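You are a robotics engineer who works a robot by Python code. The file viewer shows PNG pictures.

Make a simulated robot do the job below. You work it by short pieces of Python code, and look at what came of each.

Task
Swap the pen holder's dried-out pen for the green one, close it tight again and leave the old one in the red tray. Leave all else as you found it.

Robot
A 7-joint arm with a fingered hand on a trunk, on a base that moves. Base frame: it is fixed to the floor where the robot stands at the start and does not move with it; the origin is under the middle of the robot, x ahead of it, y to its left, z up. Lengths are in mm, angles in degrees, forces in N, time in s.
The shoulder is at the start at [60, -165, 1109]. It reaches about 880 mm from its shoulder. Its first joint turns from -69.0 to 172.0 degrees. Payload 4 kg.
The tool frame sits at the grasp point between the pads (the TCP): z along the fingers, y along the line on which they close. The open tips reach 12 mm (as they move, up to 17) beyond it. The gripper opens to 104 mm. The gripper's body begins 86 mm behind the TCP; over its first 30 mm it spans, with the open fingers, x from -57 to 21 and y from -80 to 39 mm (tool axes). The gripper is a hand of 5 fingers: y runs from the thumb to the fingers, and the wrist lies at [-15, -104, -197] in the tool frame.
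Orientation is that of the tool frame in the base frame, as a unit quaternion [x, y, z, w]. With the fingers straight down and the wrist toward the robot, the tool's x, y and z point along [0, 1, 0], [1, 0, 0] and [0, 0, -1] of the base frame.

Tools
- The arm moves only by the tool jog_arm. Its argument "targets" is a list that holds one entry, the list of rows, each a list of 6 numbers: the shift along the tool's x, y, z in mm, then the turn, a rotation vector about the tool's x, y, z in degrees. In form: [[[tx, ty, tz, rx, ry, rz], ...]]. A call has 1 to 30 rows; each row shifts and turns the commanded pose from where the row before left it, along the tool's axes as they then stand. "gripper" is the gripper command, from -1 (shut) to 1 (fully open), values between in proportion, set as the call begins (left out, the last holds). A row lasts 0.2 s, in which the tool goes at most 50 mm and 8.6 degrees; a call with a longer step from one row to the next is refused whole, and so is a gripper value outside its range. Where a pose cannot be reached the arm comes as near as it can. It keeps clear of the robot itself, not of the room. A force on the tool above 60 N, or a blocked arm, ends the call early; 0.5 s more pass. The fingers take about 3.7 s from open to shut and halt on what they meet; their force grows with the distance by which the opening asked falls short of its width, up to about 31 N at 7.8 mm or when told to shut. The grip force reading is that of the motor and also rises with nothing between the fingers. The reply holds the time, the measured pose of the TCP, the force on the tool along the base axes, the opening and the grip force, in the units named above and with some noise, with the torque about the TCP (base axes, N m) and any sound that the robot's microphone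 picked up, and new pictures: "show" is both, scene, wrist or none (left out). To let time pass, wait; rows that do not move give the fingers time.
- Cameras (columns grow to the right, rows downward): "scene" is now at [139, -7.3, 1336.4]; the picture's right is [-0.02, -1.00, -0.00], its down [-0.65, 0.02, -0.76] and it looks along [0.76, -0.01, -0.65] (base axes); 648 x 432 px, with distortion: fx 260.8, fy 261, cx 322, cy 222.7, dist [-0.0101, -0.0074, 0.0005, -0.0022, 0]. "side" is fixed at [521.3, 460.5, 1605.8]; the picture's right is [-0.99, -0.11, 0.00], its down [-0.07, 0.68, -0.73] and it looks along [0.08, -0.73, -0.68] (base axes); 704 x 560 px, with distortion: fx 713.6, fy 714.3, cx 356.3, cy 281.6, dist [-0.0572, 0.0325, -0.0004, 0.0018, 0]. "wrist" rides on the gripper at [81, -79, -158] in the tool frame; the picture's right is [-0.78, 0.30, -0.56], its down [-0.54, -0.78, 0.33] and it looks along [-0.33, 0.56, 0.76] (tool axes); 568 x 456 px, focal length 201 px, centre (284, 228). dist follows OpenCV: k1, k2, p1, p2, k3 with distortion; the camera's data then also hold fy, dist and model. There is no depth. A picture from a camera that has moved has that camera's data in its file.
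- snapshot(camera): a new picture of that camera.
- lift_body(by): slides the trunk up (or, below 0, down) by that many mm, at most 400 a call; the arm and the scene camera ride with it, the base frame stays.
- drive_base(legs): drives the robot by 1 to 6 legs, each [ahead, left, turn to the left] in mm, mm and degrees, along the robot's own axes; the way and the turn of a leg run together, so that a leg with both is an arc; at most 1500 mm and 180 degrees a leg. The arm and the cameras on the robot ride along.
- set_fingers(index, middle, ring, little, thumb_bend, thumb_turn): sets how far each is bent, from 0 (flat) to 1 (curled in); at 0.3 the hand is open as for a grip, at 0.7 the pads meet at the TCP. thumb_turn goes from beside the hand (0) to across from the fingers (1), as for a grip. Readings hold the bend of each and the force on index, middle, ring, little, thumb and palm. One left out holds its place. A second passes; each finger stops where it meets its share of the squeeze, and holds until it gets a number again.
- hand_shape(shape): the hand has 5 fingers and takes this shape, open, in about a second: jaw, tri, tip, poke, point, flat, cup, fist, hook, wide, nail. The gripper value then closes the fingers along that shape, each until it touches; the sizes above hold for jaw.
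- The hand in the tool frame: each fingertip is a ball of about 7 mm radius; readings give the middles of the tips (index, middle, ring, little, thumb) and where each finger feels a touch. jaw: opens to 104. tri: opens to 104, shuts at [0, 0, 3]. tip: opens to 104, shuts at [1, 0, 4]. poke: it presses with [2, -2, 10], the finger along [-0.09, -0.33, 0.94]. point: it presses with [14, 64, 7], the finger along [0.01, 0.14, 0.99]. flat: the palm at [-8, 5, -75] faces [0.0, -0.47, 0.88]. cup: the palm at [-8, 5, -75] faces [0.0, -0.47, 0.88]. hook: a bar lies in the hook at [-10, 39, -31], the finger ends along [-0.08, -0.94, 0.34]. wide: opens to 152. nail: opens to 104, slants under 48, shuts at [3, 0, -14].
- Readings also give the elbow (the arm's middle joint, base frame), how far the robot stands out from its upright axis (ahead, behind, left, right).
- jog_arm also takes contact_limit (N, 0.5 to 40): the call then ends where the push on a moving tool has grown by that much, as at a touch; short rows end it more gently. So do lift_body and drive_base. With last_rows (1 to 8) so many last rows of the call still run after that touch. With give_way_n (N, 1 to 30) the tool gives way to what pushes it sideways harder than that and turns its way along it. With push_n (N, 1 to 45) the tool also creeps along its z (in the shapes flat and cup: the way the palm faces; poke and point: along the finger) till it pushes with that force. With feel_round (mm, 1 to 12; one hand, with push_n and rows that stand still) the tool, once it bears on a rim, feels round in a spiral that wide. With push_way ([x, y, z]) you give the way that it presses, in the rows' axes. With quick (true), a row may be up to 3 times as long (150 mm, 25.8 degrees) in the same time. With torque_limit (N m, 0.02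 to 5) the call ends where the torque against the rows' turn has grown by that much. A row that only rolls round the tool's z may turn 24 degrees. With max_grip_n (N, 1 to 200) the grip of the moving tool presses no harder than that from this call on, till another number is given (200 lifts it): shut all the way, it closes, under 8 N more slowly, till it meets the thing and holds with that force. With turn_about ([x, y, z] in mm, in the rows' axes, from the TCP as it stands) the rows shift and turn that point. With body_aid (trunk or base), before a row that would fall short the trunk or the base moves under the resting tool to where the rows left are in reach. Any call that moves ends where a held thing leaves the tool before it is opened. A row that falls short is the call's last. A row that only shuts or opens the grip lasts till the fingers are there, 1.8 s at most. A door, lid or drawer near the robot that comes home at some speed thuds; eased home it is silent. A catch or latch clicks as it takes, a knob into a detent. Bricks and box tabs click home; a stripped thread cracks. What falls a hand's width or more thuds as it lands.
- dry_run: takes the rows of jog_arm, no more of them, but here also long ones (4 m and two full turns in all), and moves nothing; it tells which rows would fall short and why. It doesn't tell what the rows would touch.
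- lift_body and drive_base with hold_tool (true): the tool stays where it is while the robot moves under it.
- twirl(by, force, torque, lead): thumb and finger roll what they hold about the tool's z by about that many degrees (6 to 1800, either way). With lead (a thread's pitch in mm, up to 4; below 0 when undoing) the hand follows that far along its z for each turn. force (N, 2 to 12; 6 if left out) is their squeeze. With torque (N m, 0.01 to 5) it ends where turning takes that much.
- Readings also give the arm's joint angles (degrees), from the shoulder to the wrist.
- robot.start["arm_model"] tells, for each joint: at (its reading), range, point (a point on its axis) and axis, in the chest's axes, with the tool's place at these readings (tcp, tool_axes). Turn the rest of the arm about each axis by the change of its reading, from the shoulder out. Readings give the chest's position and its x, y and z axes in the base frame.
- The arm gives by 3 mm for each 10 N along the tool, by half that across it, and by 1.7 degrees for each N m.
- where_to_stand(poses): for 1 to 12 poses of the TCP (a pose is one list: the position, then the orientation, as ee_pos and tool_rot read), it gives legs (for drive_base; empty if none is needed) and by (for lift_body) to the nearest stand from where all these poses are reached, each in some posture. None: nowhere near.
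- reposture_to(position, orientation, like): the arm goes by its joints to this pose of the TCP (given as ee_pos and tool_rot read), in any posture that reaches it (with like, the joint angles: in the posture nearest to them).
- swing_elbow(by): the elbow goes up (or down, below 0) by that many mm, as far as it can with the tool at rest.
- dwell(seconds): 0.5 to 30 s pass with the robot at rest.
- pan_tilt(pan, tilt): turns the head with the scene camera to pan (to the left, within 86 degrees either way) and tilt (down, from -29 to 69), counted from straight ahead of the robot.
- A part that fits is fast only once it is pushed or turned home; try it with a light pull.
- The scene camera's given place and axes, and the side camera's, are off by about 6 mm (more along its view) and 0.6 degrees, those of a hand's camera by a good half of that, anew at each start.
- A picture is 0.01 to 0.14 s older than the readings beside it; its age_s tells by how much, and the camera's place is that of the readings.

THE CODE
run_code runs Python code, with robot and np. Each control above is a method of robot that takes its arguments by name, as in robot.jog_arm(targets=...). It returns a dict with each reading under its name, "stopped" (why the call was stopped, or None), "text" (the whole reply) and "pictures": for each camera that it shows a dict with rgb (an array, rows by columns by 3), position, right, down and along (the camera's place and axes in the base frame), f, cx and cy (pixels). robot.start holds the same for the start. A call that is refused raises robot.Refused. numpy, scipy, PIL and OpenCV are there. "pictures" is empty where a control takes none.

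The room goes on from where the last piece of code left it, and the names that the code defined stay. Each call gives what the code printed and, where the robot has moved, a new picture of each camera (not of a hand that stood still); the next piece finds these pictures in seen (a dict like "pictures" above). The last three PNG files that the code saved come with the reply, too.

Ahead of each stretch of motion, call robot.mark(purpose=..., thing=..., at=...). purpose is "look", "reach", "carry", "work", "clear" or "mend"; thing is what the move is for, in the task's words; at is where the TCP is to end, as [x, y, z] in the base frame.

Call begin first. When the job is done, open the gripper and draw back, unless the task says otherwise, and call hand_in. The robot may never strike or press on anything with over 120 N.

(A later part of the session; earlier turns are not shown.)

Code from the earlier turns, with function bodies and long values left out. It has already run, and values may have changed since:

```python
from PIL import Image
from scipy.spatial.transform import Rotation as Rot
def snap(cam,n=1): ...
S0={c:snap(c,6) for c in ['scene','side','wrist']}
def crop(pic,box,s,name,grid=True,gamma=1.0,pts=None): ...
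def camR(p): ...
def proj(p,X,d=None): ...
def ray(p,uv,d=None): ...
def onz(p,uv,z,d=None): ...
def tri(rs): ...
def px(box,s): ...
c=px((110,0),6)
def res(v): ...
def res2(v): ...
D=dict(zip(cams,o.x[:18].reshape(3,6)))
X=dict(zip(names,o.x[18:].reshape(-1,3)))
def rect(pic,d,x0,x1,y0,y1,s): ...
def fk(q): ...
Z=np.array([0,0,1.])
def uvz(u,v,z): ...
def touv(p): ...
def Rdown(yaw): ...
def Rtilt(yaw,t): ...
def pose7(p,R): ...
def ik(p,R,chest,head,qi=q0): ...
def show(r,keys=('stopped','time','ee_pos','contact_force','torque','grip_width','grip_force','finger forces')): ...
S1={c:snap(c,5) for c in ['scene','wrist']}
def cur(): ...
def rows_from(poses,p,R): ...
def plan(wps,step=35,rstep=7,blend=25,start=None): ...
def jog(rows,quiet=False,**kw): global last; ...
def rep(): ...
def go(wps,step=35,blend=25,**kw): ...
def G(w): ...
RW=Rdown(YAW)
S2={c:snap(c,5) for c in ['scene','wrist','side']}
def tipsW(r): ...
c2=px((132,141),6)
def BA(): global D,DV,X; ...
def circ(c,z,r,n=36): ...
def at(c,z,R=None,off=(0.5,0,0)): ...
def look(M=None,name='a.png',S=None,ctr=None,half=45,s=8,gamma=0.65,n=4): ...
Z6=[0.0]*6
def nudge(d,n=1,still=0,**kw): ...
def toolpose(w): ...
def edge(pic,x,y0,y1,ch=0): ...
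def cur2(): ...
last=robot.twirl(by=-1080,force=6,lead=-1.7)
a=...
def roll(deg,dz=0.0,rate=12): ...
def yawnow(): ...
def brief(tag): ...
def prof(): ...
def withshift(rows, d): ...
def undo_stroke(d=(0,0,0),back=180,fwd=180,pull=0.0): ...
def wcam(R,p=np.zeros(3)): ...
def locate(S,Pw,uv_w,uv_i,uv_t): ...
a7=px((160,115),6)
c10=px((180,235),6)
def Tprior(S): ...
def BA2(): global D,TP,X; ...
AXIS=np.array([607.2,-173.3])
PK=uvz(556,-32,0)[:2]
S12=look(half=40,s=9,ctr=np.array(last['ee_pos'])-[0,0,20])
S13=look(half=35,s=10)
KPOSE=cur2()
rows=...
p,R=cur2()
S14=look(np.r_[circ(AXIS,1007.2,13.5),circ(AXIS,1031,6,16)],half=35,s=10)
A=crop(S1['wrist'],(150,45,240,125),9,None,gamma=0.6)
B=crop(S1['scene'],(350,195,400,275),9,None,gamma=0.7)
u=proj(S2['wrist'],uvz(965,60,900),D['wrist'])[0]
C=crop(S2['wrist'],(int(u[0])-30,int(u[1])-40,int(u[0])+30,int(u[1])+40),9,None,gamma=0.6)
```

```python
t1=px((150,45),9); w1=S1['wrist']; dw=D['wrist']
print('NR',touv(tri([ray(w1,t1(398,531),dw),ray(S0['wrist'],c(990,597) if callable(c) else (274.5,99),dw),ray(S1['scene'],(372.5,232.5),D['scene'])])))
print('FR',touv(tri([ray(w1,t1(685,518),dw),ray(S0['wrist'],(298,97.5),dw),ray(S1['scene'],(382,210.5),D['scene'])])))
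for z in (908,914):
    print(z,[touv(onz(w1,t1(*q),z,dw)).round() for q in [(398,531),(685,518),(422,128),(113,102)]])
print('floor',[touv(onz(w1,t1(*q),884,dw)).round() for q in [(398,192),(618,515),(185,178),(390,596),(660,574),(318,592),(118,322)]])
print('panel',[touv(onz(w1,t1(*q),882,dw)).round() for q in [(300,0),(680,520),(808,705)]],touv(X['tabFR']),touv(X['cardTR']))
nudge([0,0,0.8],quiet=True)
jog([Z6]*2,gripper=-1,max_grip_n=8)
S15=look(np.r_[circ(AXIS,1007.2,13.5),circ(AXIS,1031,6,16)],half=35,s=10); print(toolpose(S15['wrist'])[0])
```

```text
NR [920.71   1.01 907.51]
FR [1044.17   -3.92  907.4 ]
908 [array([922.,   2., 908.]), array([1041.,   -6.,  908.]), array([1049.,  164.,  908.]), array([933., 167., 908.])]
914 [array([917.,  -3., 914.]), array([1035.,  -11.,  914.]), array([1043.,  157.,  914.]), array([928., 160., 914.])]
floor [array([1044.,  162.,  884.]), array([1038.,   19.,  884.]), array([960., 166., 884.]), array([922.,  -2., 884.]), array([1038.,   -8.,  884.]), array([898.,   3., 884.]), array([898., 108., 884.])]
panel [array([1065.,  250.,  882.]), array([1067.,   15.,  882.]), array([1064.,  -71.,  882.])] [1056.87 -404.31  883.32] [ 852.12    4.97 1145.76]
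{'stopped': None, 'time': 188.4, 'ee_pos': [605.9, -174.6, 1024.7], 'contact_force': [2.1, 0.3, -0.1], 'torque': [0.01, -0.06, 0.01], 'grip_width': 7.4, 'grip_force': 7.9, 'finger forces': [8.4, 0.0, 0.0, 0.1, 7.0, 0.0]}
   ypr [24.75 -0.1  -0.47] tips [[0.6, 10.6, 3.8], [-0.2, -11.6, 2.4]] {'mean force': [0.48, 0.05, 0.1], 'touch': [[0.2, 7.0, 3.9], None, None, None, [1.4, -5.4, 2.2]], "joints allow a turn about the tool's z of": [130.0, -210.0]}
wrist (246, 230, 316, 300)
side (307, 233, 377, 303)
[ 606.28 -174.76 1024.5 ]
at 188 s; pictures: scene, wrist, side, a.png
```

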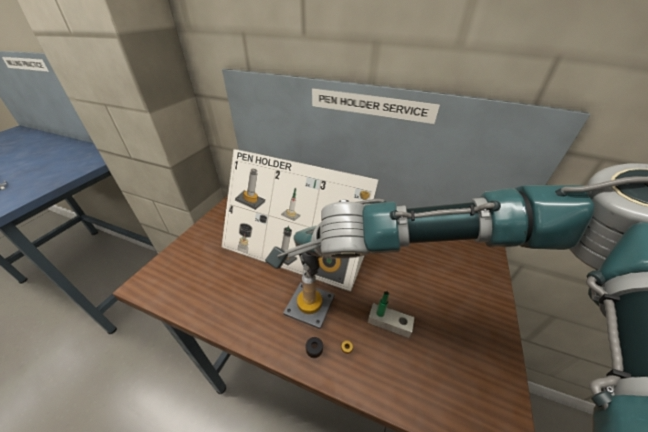

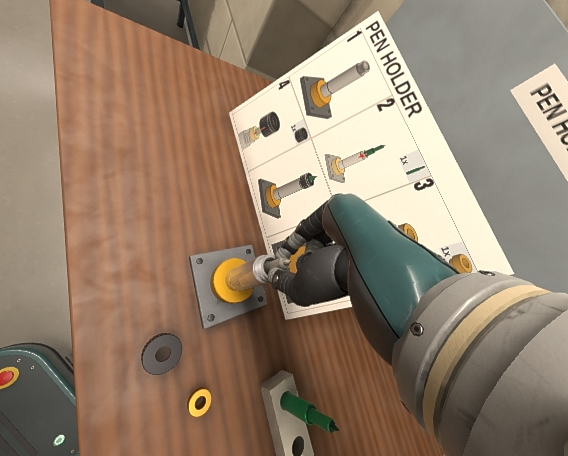

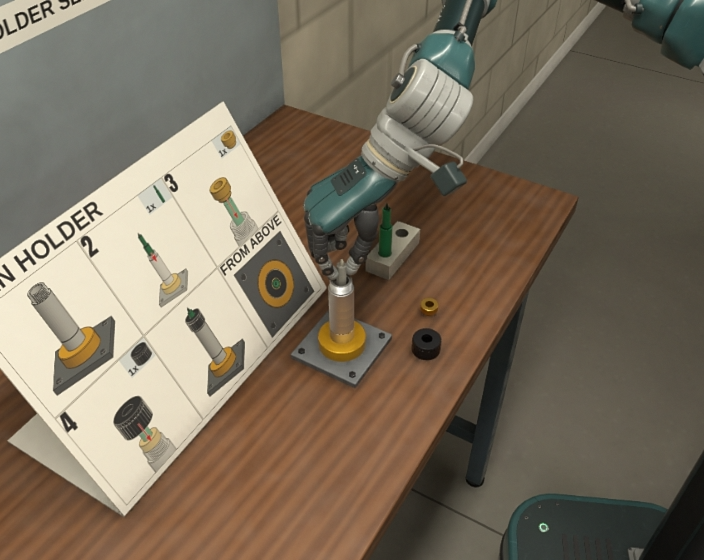

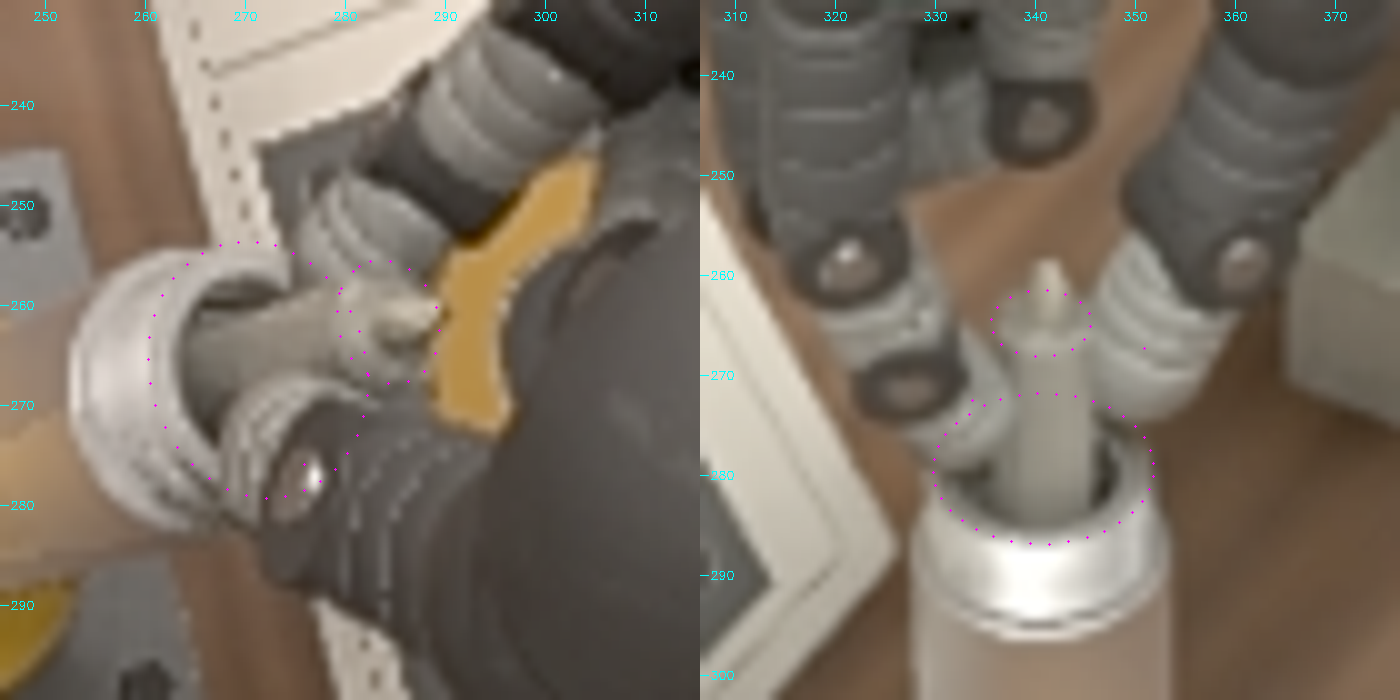

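```python
TRAY=uvz(984,38,922)
robot.mark(purpose='carry',thing="dried-out pen",at=[float(x) for x in TRAY])
p,R=cur(); d=R.T@np.array([1.0,1.0,0]); up=R.T@Z
rows=[[float(x) for x in np.r_[d+3*up,0,0,0]]]+[[float(x) for x in np.r_[s*up,0,0,0]] for s in (6,10,13,14,14,14,14,12,8)]
jog(rows)
S16=look(np.r_[circ(AXIS,1007.2,13.5)],half=60,s=6,ctr=np.array(last['ee_pos'])-[0,0,65]); print(toolpose(S16['wrist'])[0])
```

```text
{'stopped': None, 'time': 190.8, 'ee_pos': [606.8, -174.6, 1131.2], 'contact_force': [-0.4, 0.4, 0.2], 'torque': [0.0, 0.01, 0.02], 'grip_width': 6.3, 'grip_force': 7.6, 'finger forces': [7.7, 0.0, 0.0, 0.0, 7.7, 0.1]}
   ypr [24.75  0.05 -0.51] tips [[0.6, 10.6, 3.8], [1.2, -11.1, 2.4]] {'touch': [[0.9, 6.5, 4.5], None, None, None, [1.3, -4.9, 3.1]], "joints allow a turn about the tool's z of": [160.0, -200.0]}
wrist (191, 214, 311, 334)
side (281, 182, 401, 302)
[ 607.17 -175.31 1132.25]
at 191 s; pictures: scene, wrist, side, a.png
```

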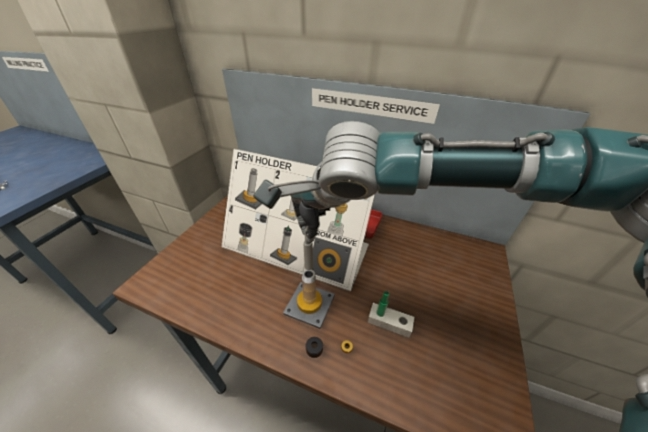

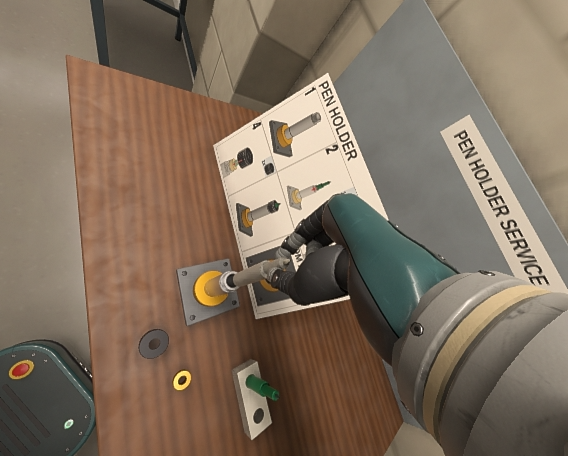

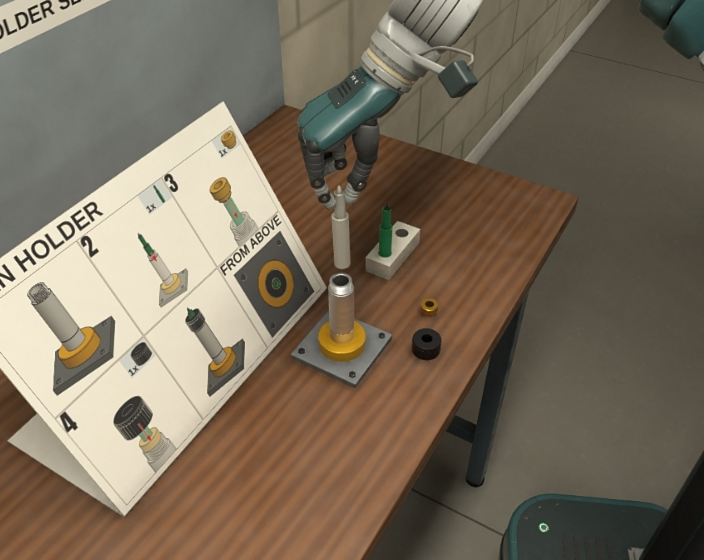

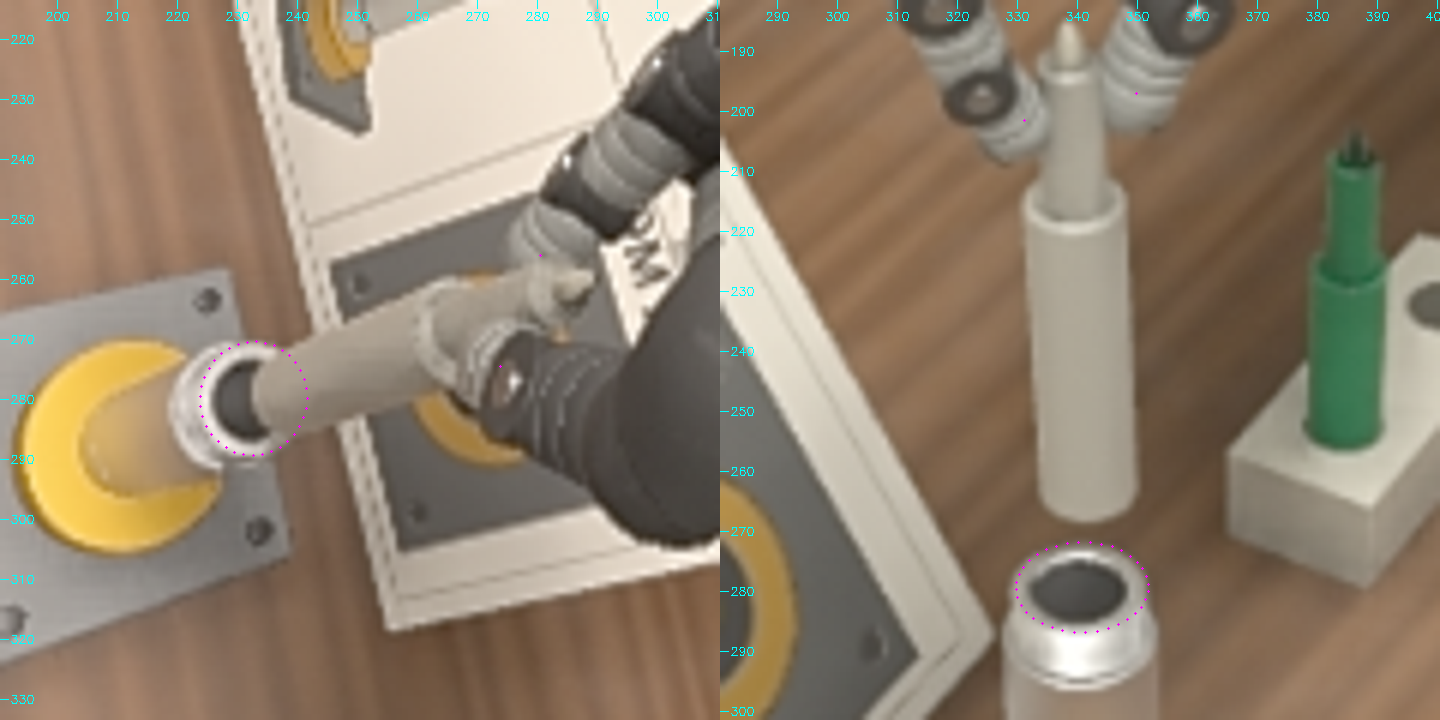

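```python
def poses_of(rows,p,R):
    out=[]
    for r in rows:
        p=p+R@np.array(r[:3]); R=R@Rot.from_rotvec(np.radians(r[3:])).as_matrix(); out.append((p,R))
    return out
HP=[([0,0,100],10,'pen'),([0,0,60],10,'pen'),([0,14,2],9,'idx'),([0,-14,2],9,'thb'),([82,-78,-158],28,'cam'),([-15,-104,-197],45,'wrist'),([-15,-135,-245],60,'wrist2'),([10,25,-90],18,'kn'),([-45,22,-85],15,'kn4'),([-42,22,-55],11,'lit'),([-28,22,-48],11,'ring'),([-12,22,-42],11,'mid'),([5,30,-40],11,'idx2'),([5,-45,-70],20,'thenar'),([-20,-30,-130],42,'palm')]
cardpts=np.array([[702+150*s,v,883+263*s] for s in np.linspace(0,1,40) for v in np.linspace(4,425,60)]+[[u,108,883+263*s] for s in np.linspace(0,1,30) for u in np.linspace(702+150*s,898-46*s,12)])
rim=np.array([[u,v,908] for u in np.linspace(922,1047,30) for v in (-2,165)]+[[u,v,908] for u in (925,1045) for v in np.linspace(-2,165,40)])
gp=np.array([touv([563.4,-343.6,z]) for z in np.linspace(900,1000,20)]); hp=np.array([touv(np.r_[AXIS,z]) for z in np.linspace(900,1007,20)])
def clearance(poses):
    best={}
    for i,(p,R) in enumerate(poses):
        for q,r,n in HP:
            w=touv(p+R@np.array(q))
            for on,d in (('card',np.linalg.norm(cardpts-w,axis=1).min()),('rim',np.linalg.norm(rim-w,axis=1).min()),('green',np.linalg.norm(gp-w,axis=1).min()-9),('holder',np.linalg.norm(hp-w,axis=1).min()),('panel',1060-w[0] if w[2]<1300+r else 999),('table',w[2]-882)):
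                if d-r<best.get(on,(1e9,))[0]: best[on]=(round(float(d-r)),n,i)
    return best
RT=Rtilt(-25,45)
p,R=cur2()
rowsT=plan([(uvz(690,-70,1155),Rtilt(5,6)),(uvz(890,-130,1100),Rtilt(-22,32)),(uvz(984,-85,1040),RT),(uvz(984,25,995),RT)],step=35,rstep=7,blend=45,start=(p,R))
print(len(rowsT),clearance(poses_of(rowsT,p,R)))
print(clearance([(uvz(984,38,z),RT) for z in (980,960,940,925)]))
print(robot.dry_run(targets=[rowsT+rows_from([(uvz(984,38,922),RT)],uvz(984,25,995),RT)])['text'])
print([(n,(touv(uvz(984,38,925)+RT@np.array(q))).round()) for q,r,n in HP])
```

```text
20 {'card': (37, 'cam', 19), 'rim': (43, 'pen', 16), 'green': (52, 'pen', 5), 'holder': (20, 'pen', 0), 'panel': (34, 'kn', 19), 'table': (32, 'pen', 19)}
{'card': (28, 'cam', 0), 'rim': (23, 'ring', 3), 'green': (150, 'wrist2', 3), 'holder': (271, 'wrist2', 3), 'panel': (34, 'kn', 3), 'table': (-38, 'pen', 3)}
every row is in reach
fingertips at the last pose, as now bent (base frame): [[926.0, -366.0, 921.0], [893.0, -406.0, 957.0], [883.0, -421.0, 952.0], [877.0, -431.0, 947.0], [906.0, -357.0, 921.0]]
[('pen', array([985., 109., 854.])), ('pen', array([985.,  80., 883.])), ('idx', array([998.,  39., 924.])), ('thb', array([970.,  40., 924.])), ('cam', array([ 905.,  -15., 1095.])), ('wrist', array([ 878., -110., 1054.])), ('wrist2', array([ 846., -144., 1088.])), ('kn', array([1008.,  -19.,  996.])), ('kn4', array([1005.,  -54.,  953.])), ('lit', array([1005.,  -31.,  934.])), ('ring', array([1005.,  -16.,  939.])), ('mid', array([1005.,   -1.,  946.])), ('idx2', array([1014.,   13.,  957.])), ('thenar', array([938.,  -7., 978.])), ('palm', array([ 952.,  -68., 1003.]))]
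at 191 s; pictures: scene, wrist, side
```

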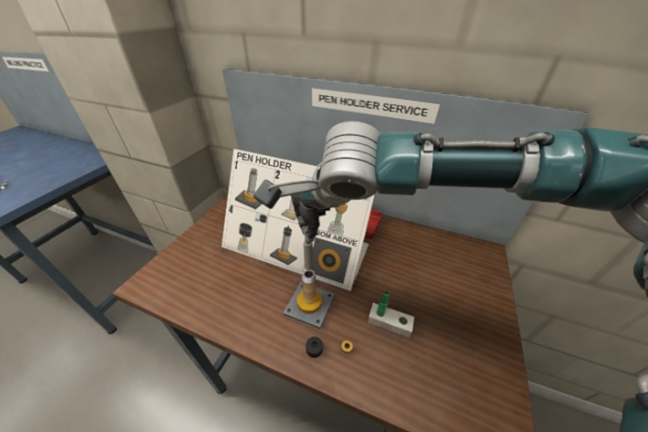

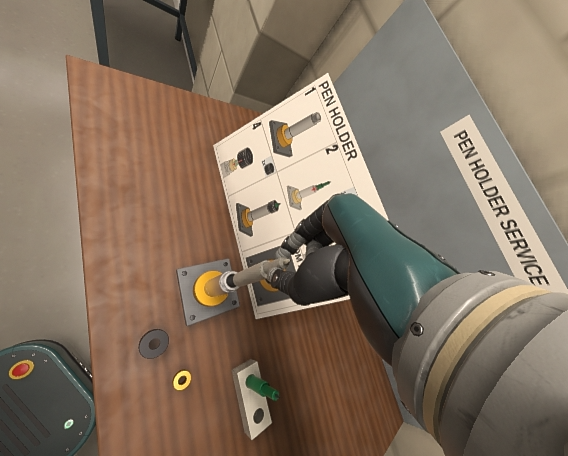

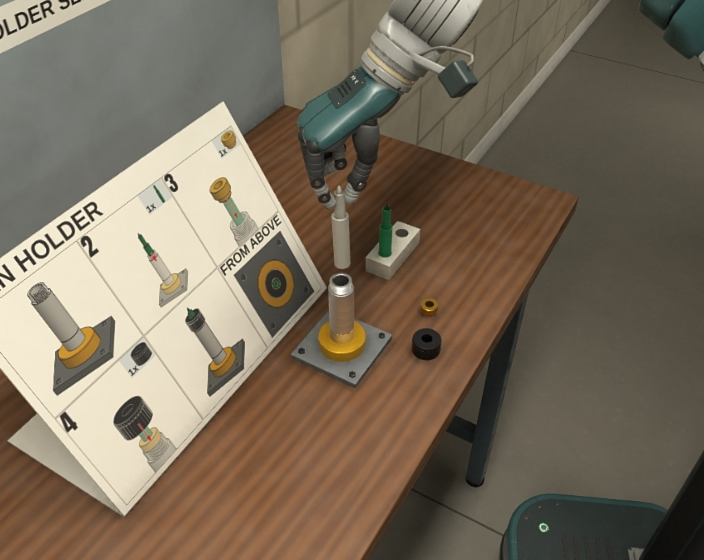

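```python
rowsT=plan([(uvz(690,-70,1155),Rtilt(5,6)),(uvz(890,-130,1100),Rtilt(-22,32)),(uvz(982,-85,1045),RT),(uvz(984,-10,1022),RT)],step=32,rstep=7,blend=45,start=(p,R))
jog(rowsT); print(touv(last['ee_pos']),touv(last['elbow']))
rimW=np.array([uvz(*q) for q in rim])
S17={c_:snap(c_,3) for c_ in ['wrist','side','scene']}
crop(S17['wrist'],(140,140,380,380),4,'a.png',gamma=0.6,pts=proj(S17['wrist'],rimW,D['wrist']))
```

```text
{'stopped': None, 'time': 195.9, 'ee_pos': [894.4, -409.1, 1022.3], 'contact_force': [-0.2, 0.9, 0.0], 'torque': [0.0, 0.01, 0.01], 'grip_width': 6.3, 'grip_force': 7.7, 'finger forces': [7.6, 0.1, 0.0, 0.0, 7.7, 0.1]}
   ypr [-18.02 -17.3   42.27] tips [[0.6, 10.6, 3.8], [1.2, -11.1, 2.4]] {'touch': [[0.7, 6.1, 3.8], None, None, None, [1.2, -4.7, 2.8]], "joints allow a turn about the tool's z of": [60.0, -10.0]}
[ 983.49   -8.23 1022.3 ] [ 605.76 -323.66 1216.7 ]
at 196 s; pictures: scene, wrist, side, a.png
```

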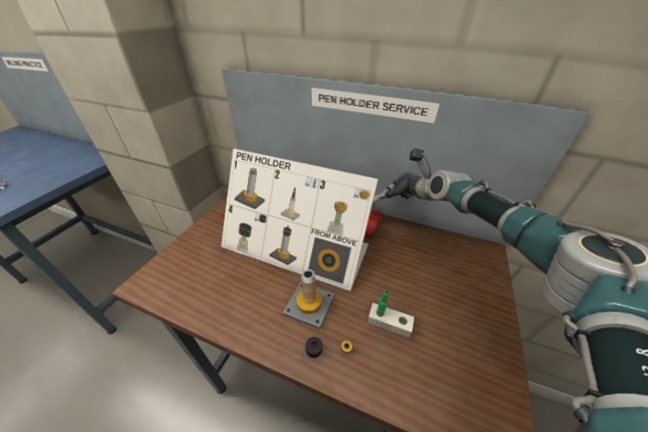

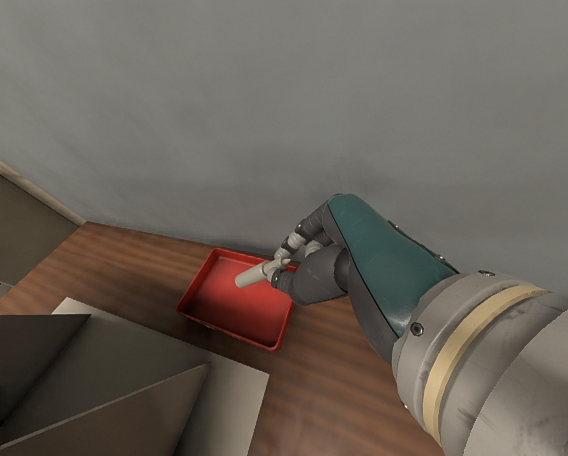

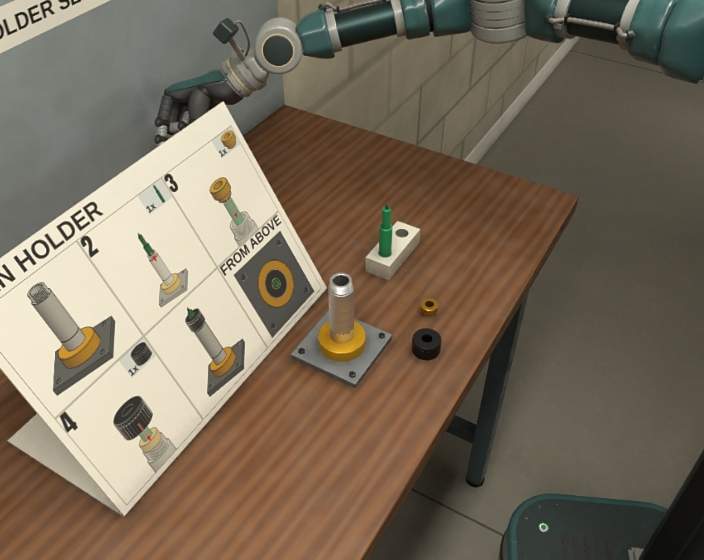

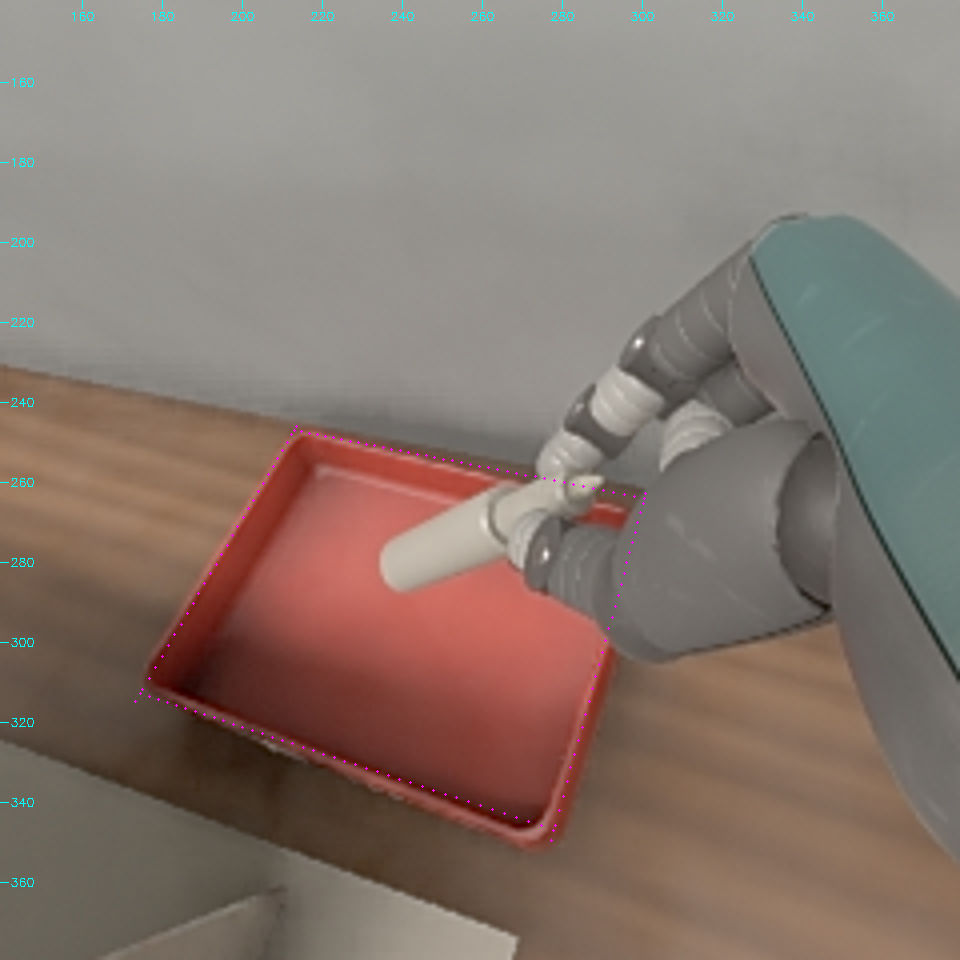

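```python
p,R=cur2()
RT2=Rtilt(-25,50)
rows=plan([(uvz(982,32,968),RT2)],step=22,start=(p,R)); print(clearance(poses_of(rows,p,R)),clearance([(uvz(982,36,925),RT2)]))
jog(rows,quiet=True); brief('in'); print(touv(last['ee_pos']))
p,R=cur2()
jog(plan([(uvz(982,36,924),RT2)],step=5,start=(p,R)),contact_limit=4,quiet=True); brief('down'); print(touv(last['ee_pos']))
w=snap('wrist',3); _=crop(w,(140,140,380,380),4,'a.png',gamma=0.6)
```

```text
{'card': (38, 'cam', 4), 'rim': (47, 'pen', 4), 'green': (166, 'wrist2', 4), 'holder': (291, 'wrist2', 4), 'panel': (34, 'kn', 0), 'table': (12, 'pen', 4)} {'card': (52, 'cam', 0), 'rim': (20, 'ring', 0), 'green': (147, 'wrist2', 0), 'holder': (278, 'wrist2', 0), 'panel': (36, 'kn', 0), 'table': (-31, 'pen', 0)}
in None t 197.5 p [909.7, -373.1, 969.2] yaw -17 F [-0.8, -0.7, -0.4] T [0.01, 0.05, -0.02] w 5.9 ff 7.2 7.4 touch [[0.6, 7.1, 4.4], [1.5, -5.1, 3.2]] {}
[982.75  30.88 969.2 ]
down None t 200.1 p [911.4, -366.8, 924.8] yaw -17 F [0.3, 0.4, 0.8] T [0.06, -0.02, -0.01] w 7.3 ff 8.3 8.4 touch [[0.6, 6.6, 3.9], [1.8, -6.2, 2.8]] {}
[981.73  37.32 924.8 ]
at 200 s; pictures: scene, wrist, side, a.png
```

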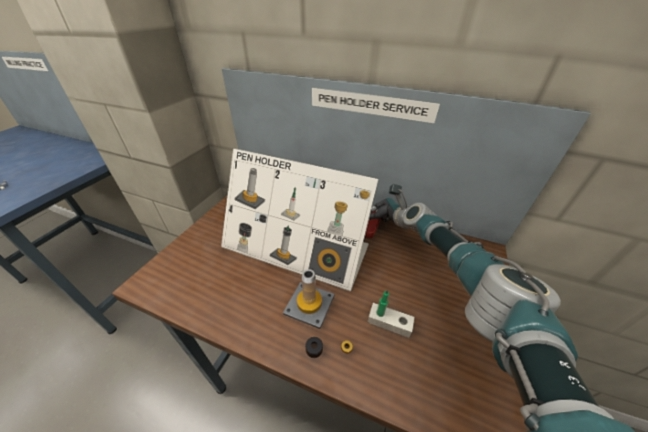

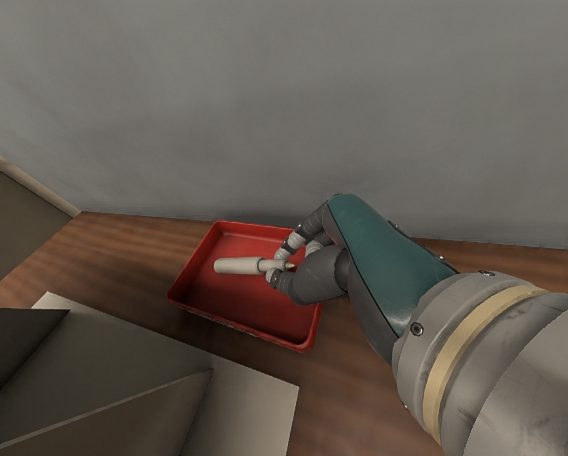

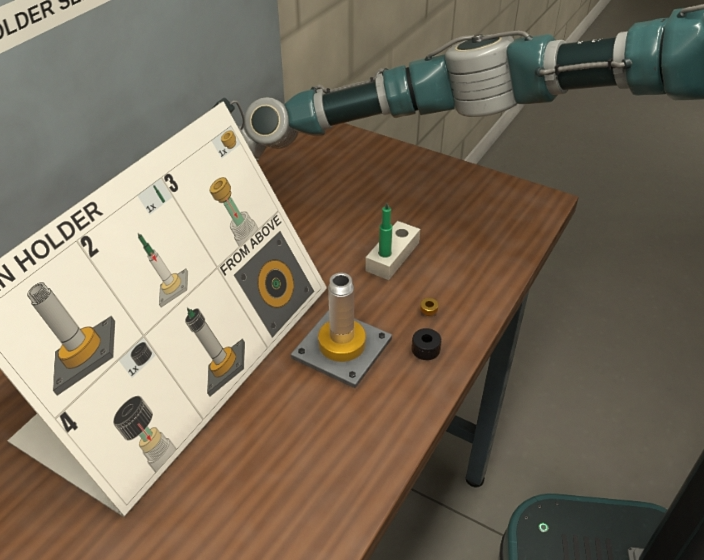

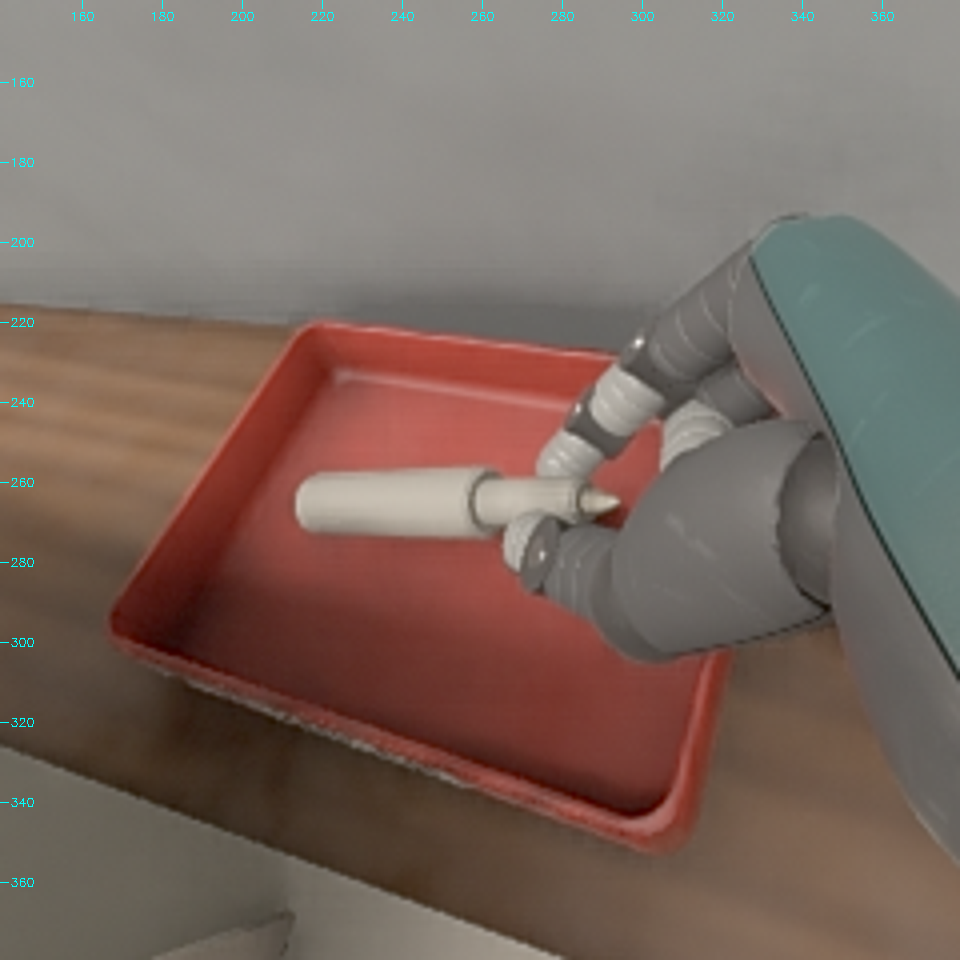

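```python
nudge([0,0,-9],n=3,contact_limit=2.5,quiet=True); brief('down')
robot.mark(purpose='clear',thing="dried-out pen",at=[float(x) for x in uvz(975,-60,1020)])
jog([Z6],gripper=G(28),quiet=True); brief('open')
w=snap('wrist',3); _=crop(w,(140,140,380,380),4,'a.png',gamma=0.6)
# green pen: neck top and shoulder
G_tip=X['gtip']
def wv(k): return wcam(TP[k][1],TP[k][0])
gtop=tri([ray(S0['side'],a(640,114) if callable(a) else (386.1,208.5),D['side']),ray(wv('w7'),a7(387,120),dw),ray(wv('w10'),c10(942,1162),dw),ray(wv('w2'),c2(698,754),dw)])
gsh=tri([ray(S0['side'],(385.3,226.3),D['side']),ray(wv('w7'),a7(338,217),dw),ray(wv('w10'),c10(812,1094),dw)])
gb=tri([ray(S0['side'],(384.4,252.0),D['side']),ray(wv('w7'),a7(281,333),dw),ray(wv('w10'),c10(655,1004),dw)])
print(G_tip,gtop,gsh,gb)
```

```text
down None t 201.1 p [910.7, -368.0, 916.0] yaw -17 F [-0.2, 0.1, 0.8] T [0.0, 0.0, 0.02] w 7.3 ff 8.3 8.3 touch [[0.4, 5.7, 3.6], [-30.8, 17.5, -28.8], [1.6, -6.0, 2.9]] {}
open None t 203.2 p [910.8, -367.8, 915.6] yaw -17 F [-0.19, -0.35, 0.61] T [-0.01, 0.01, -0.01] w 26.7 ff 0.0 0.0 touch [] {}
[ 563.36 -343.58 1000.18] [ 563.72 -343.06  990.25] [ 563.68 -343.62  957.48] [ 563.55 -343.22  908.31]
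at 203 s; pictures: scene, wrist, side, a.png
```

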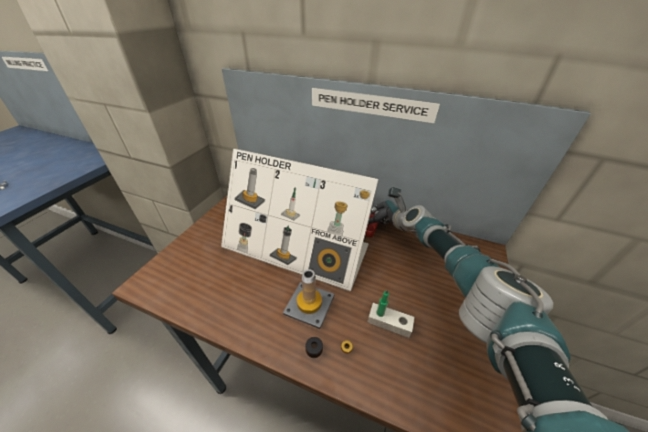

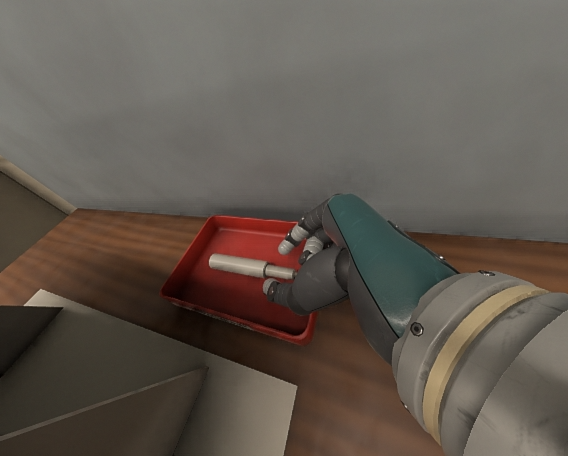

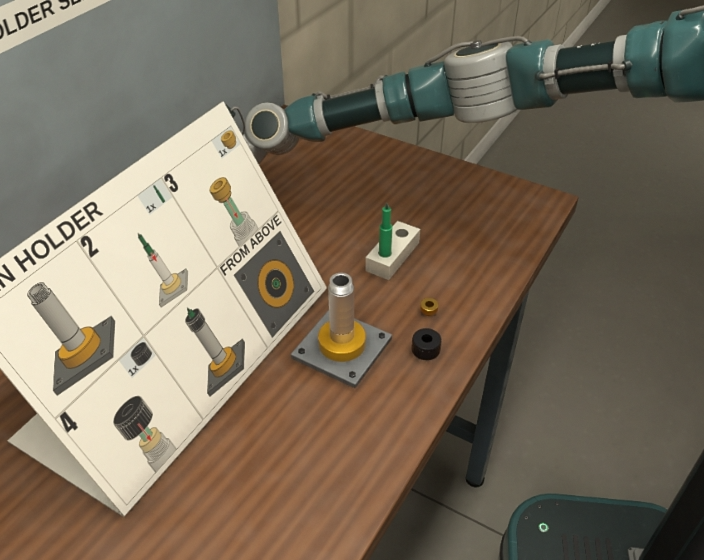

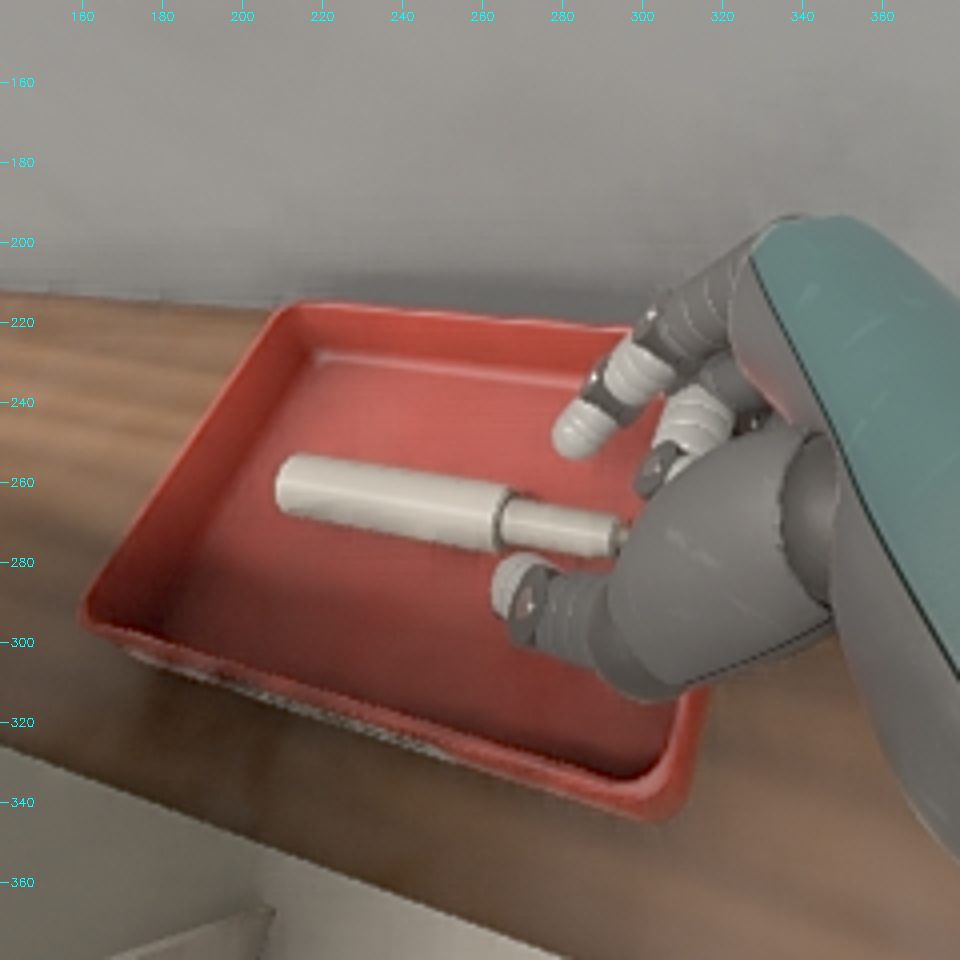

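```python
GP=np.array([563.5,-343.4])
robot.mark(purpose='reach',thing="green pen",at=[563.5,-343.4,983.5])
p,R=cur2()
rows=plan([(uvz(982,20,965),RT2),(uvz(972,-70,1030),RT),(uvz(870,-125,1075),Rtilt(-15,28)),(np.r_[GP+[20,-12],1062],Rtilt(23,1)),(np.r_[GP,1022],RW)],step=35,rstep=7.5,blend=25,start=(p,R))
HP_=HP; HP=HP_[2:]; print(len(rows),clearance(poses_of(rows,p,R)),robot.dry_run(targets=[rows])['text'][:120]); HP=HP_
jog(rows,quiet=True); brief('over')
S18=look(np.r_[circ(GP,990.3,6,16),circ(GP,957.5,9.3,20)],half=40,s=9,ctr=np.r_[GP,1005],name='b.png'); print(toolpose(S18['wrist'])[0])
```

```text
18 {'card': (48, 'cam', 1), 'rim': (24, 'ring', 0), 'green': (6, 'thb', 17), 'holder': (153, 'idx2', 17), 'panel': (36, 'kn', 0), 'table': (35, 'idx', 0)} every row is in reach
fingertips at the last pose, as now bent (base frame): [[582.0, -334.0, 1019.0], [564.0, -353.0, 1
over None t 207.9 p [565.9, -343.5, 1022.8] yaw 25 F [0.4, -0.1, 0.1] T [0.0, 0.0, 0.02] w 26.7 ff 0.0 0.1 touch [] {}
wrist (230, 230, 310, 310)
side (347, 160, 427, 240)
[ 566.39 -342.83 1023.81]
at 208 s; pictures: scene, wrist, side, b.png
```

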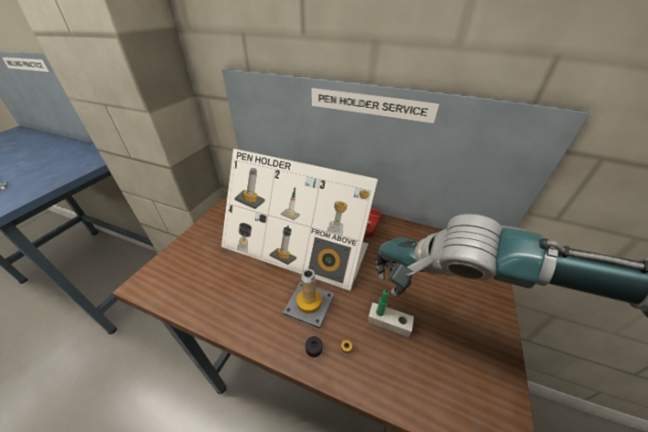

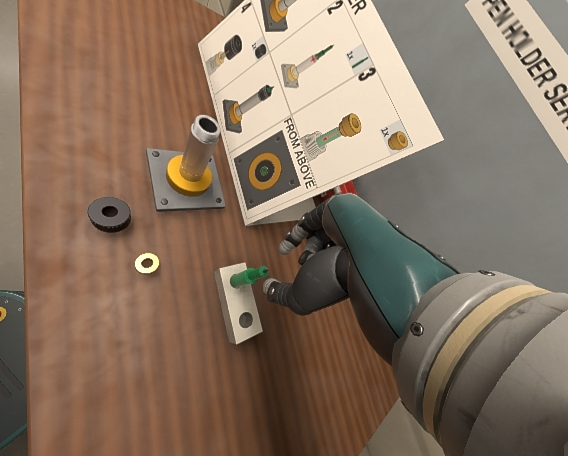

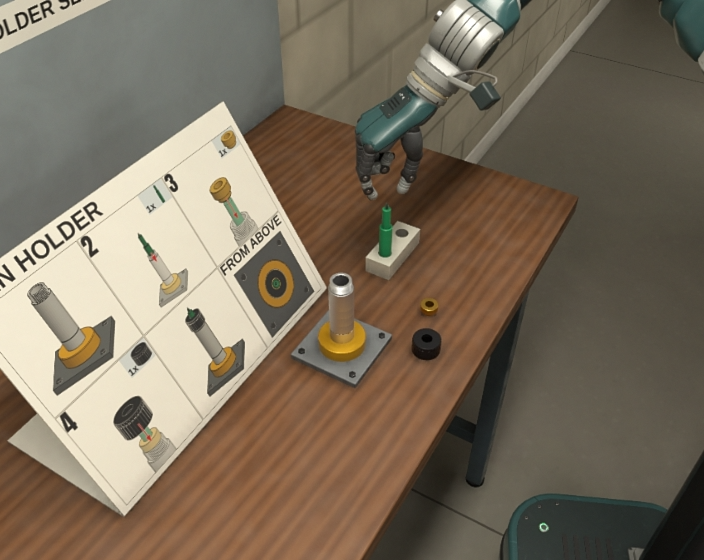

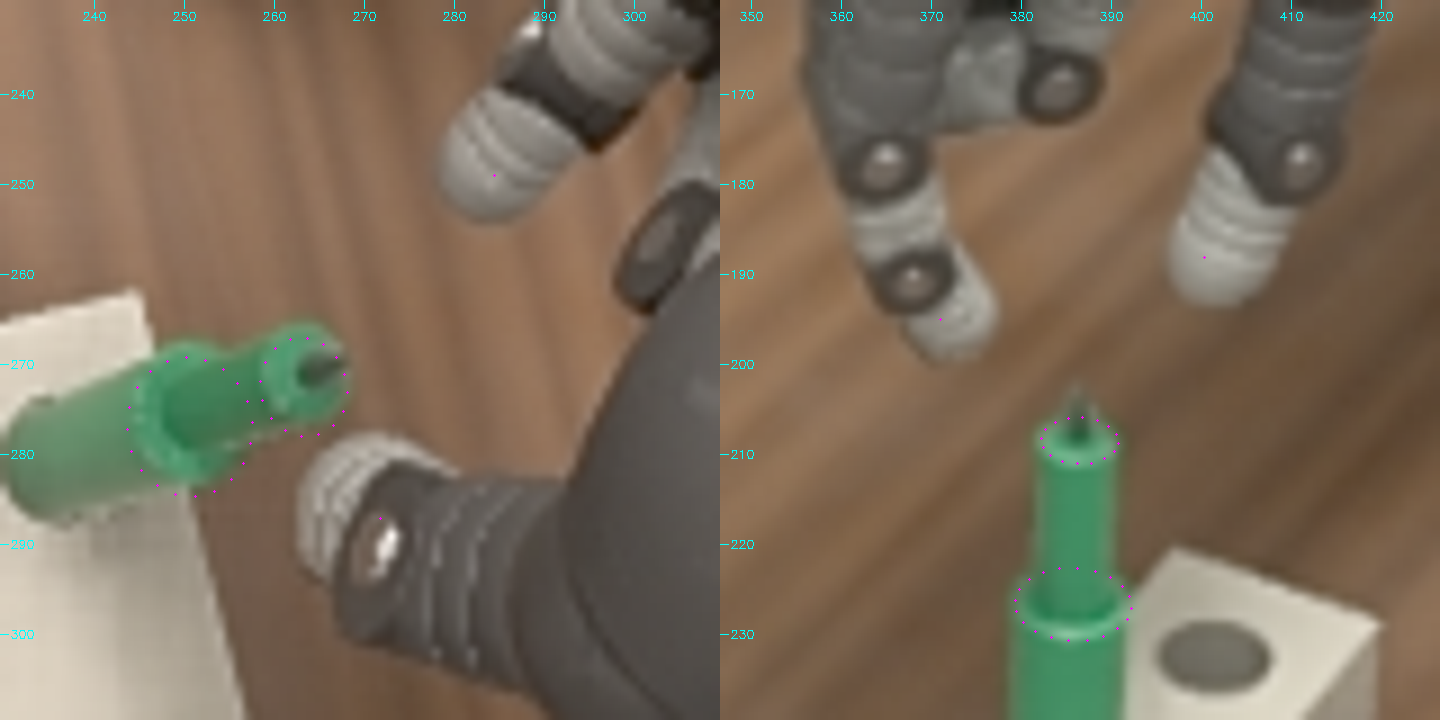

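```python
pl,e=locate(S18,np.r_[GP,990.3],(263.4,270.7),(372.2,194.5),(402.1,187.8)); print(pl,e)
p,R=cur2()
jog(plan([(np.r_[GP,983.5]-RW@np.array([0.4,0,0]),RW)],step=12,start=(np.array([564.3,-343.4,1023.0]),R))+[Z6],gripper=G(20))
S19=look(np.r_[circ(GP,990.3,6,16),circ(GP,957.5,9.3,20)],half=35,s=10); print(toolpose(S19['wrist'])[0])
```

```text
[ 564.29 -343.83 1023.79] [np.float64(0.63), np.float64(0.63), np.float64(0.28), np.float64(1.02)]
{'stopped': None, 'time': 209.2, 'ee_pos': [564.0, -345.8, 984.3], 'contact_force': [0.4, -0.7, 0.8], 'torque': [0.01, -0.01, -0.03], 'grip_width': 17.8, 'grip_force': 0.1, 'finger forces': [0.0, 0.0, 0.0, 0.1, 0.0, 0.0]}
   ypr [25.32  0.09 -0.35] tips [[-0.4, 16.8, 4.3], [-0.7, -17.9, 3.5]] {"joints allow a turn about the tool's z of": [130.0, -200.0]}
wrist (247, 231, 317, 301)
side (351, 176, 421, 246)
[ 564.29 -344.2   983.57]
at 209 s; pictures: scene, wrist, side, a.png
```

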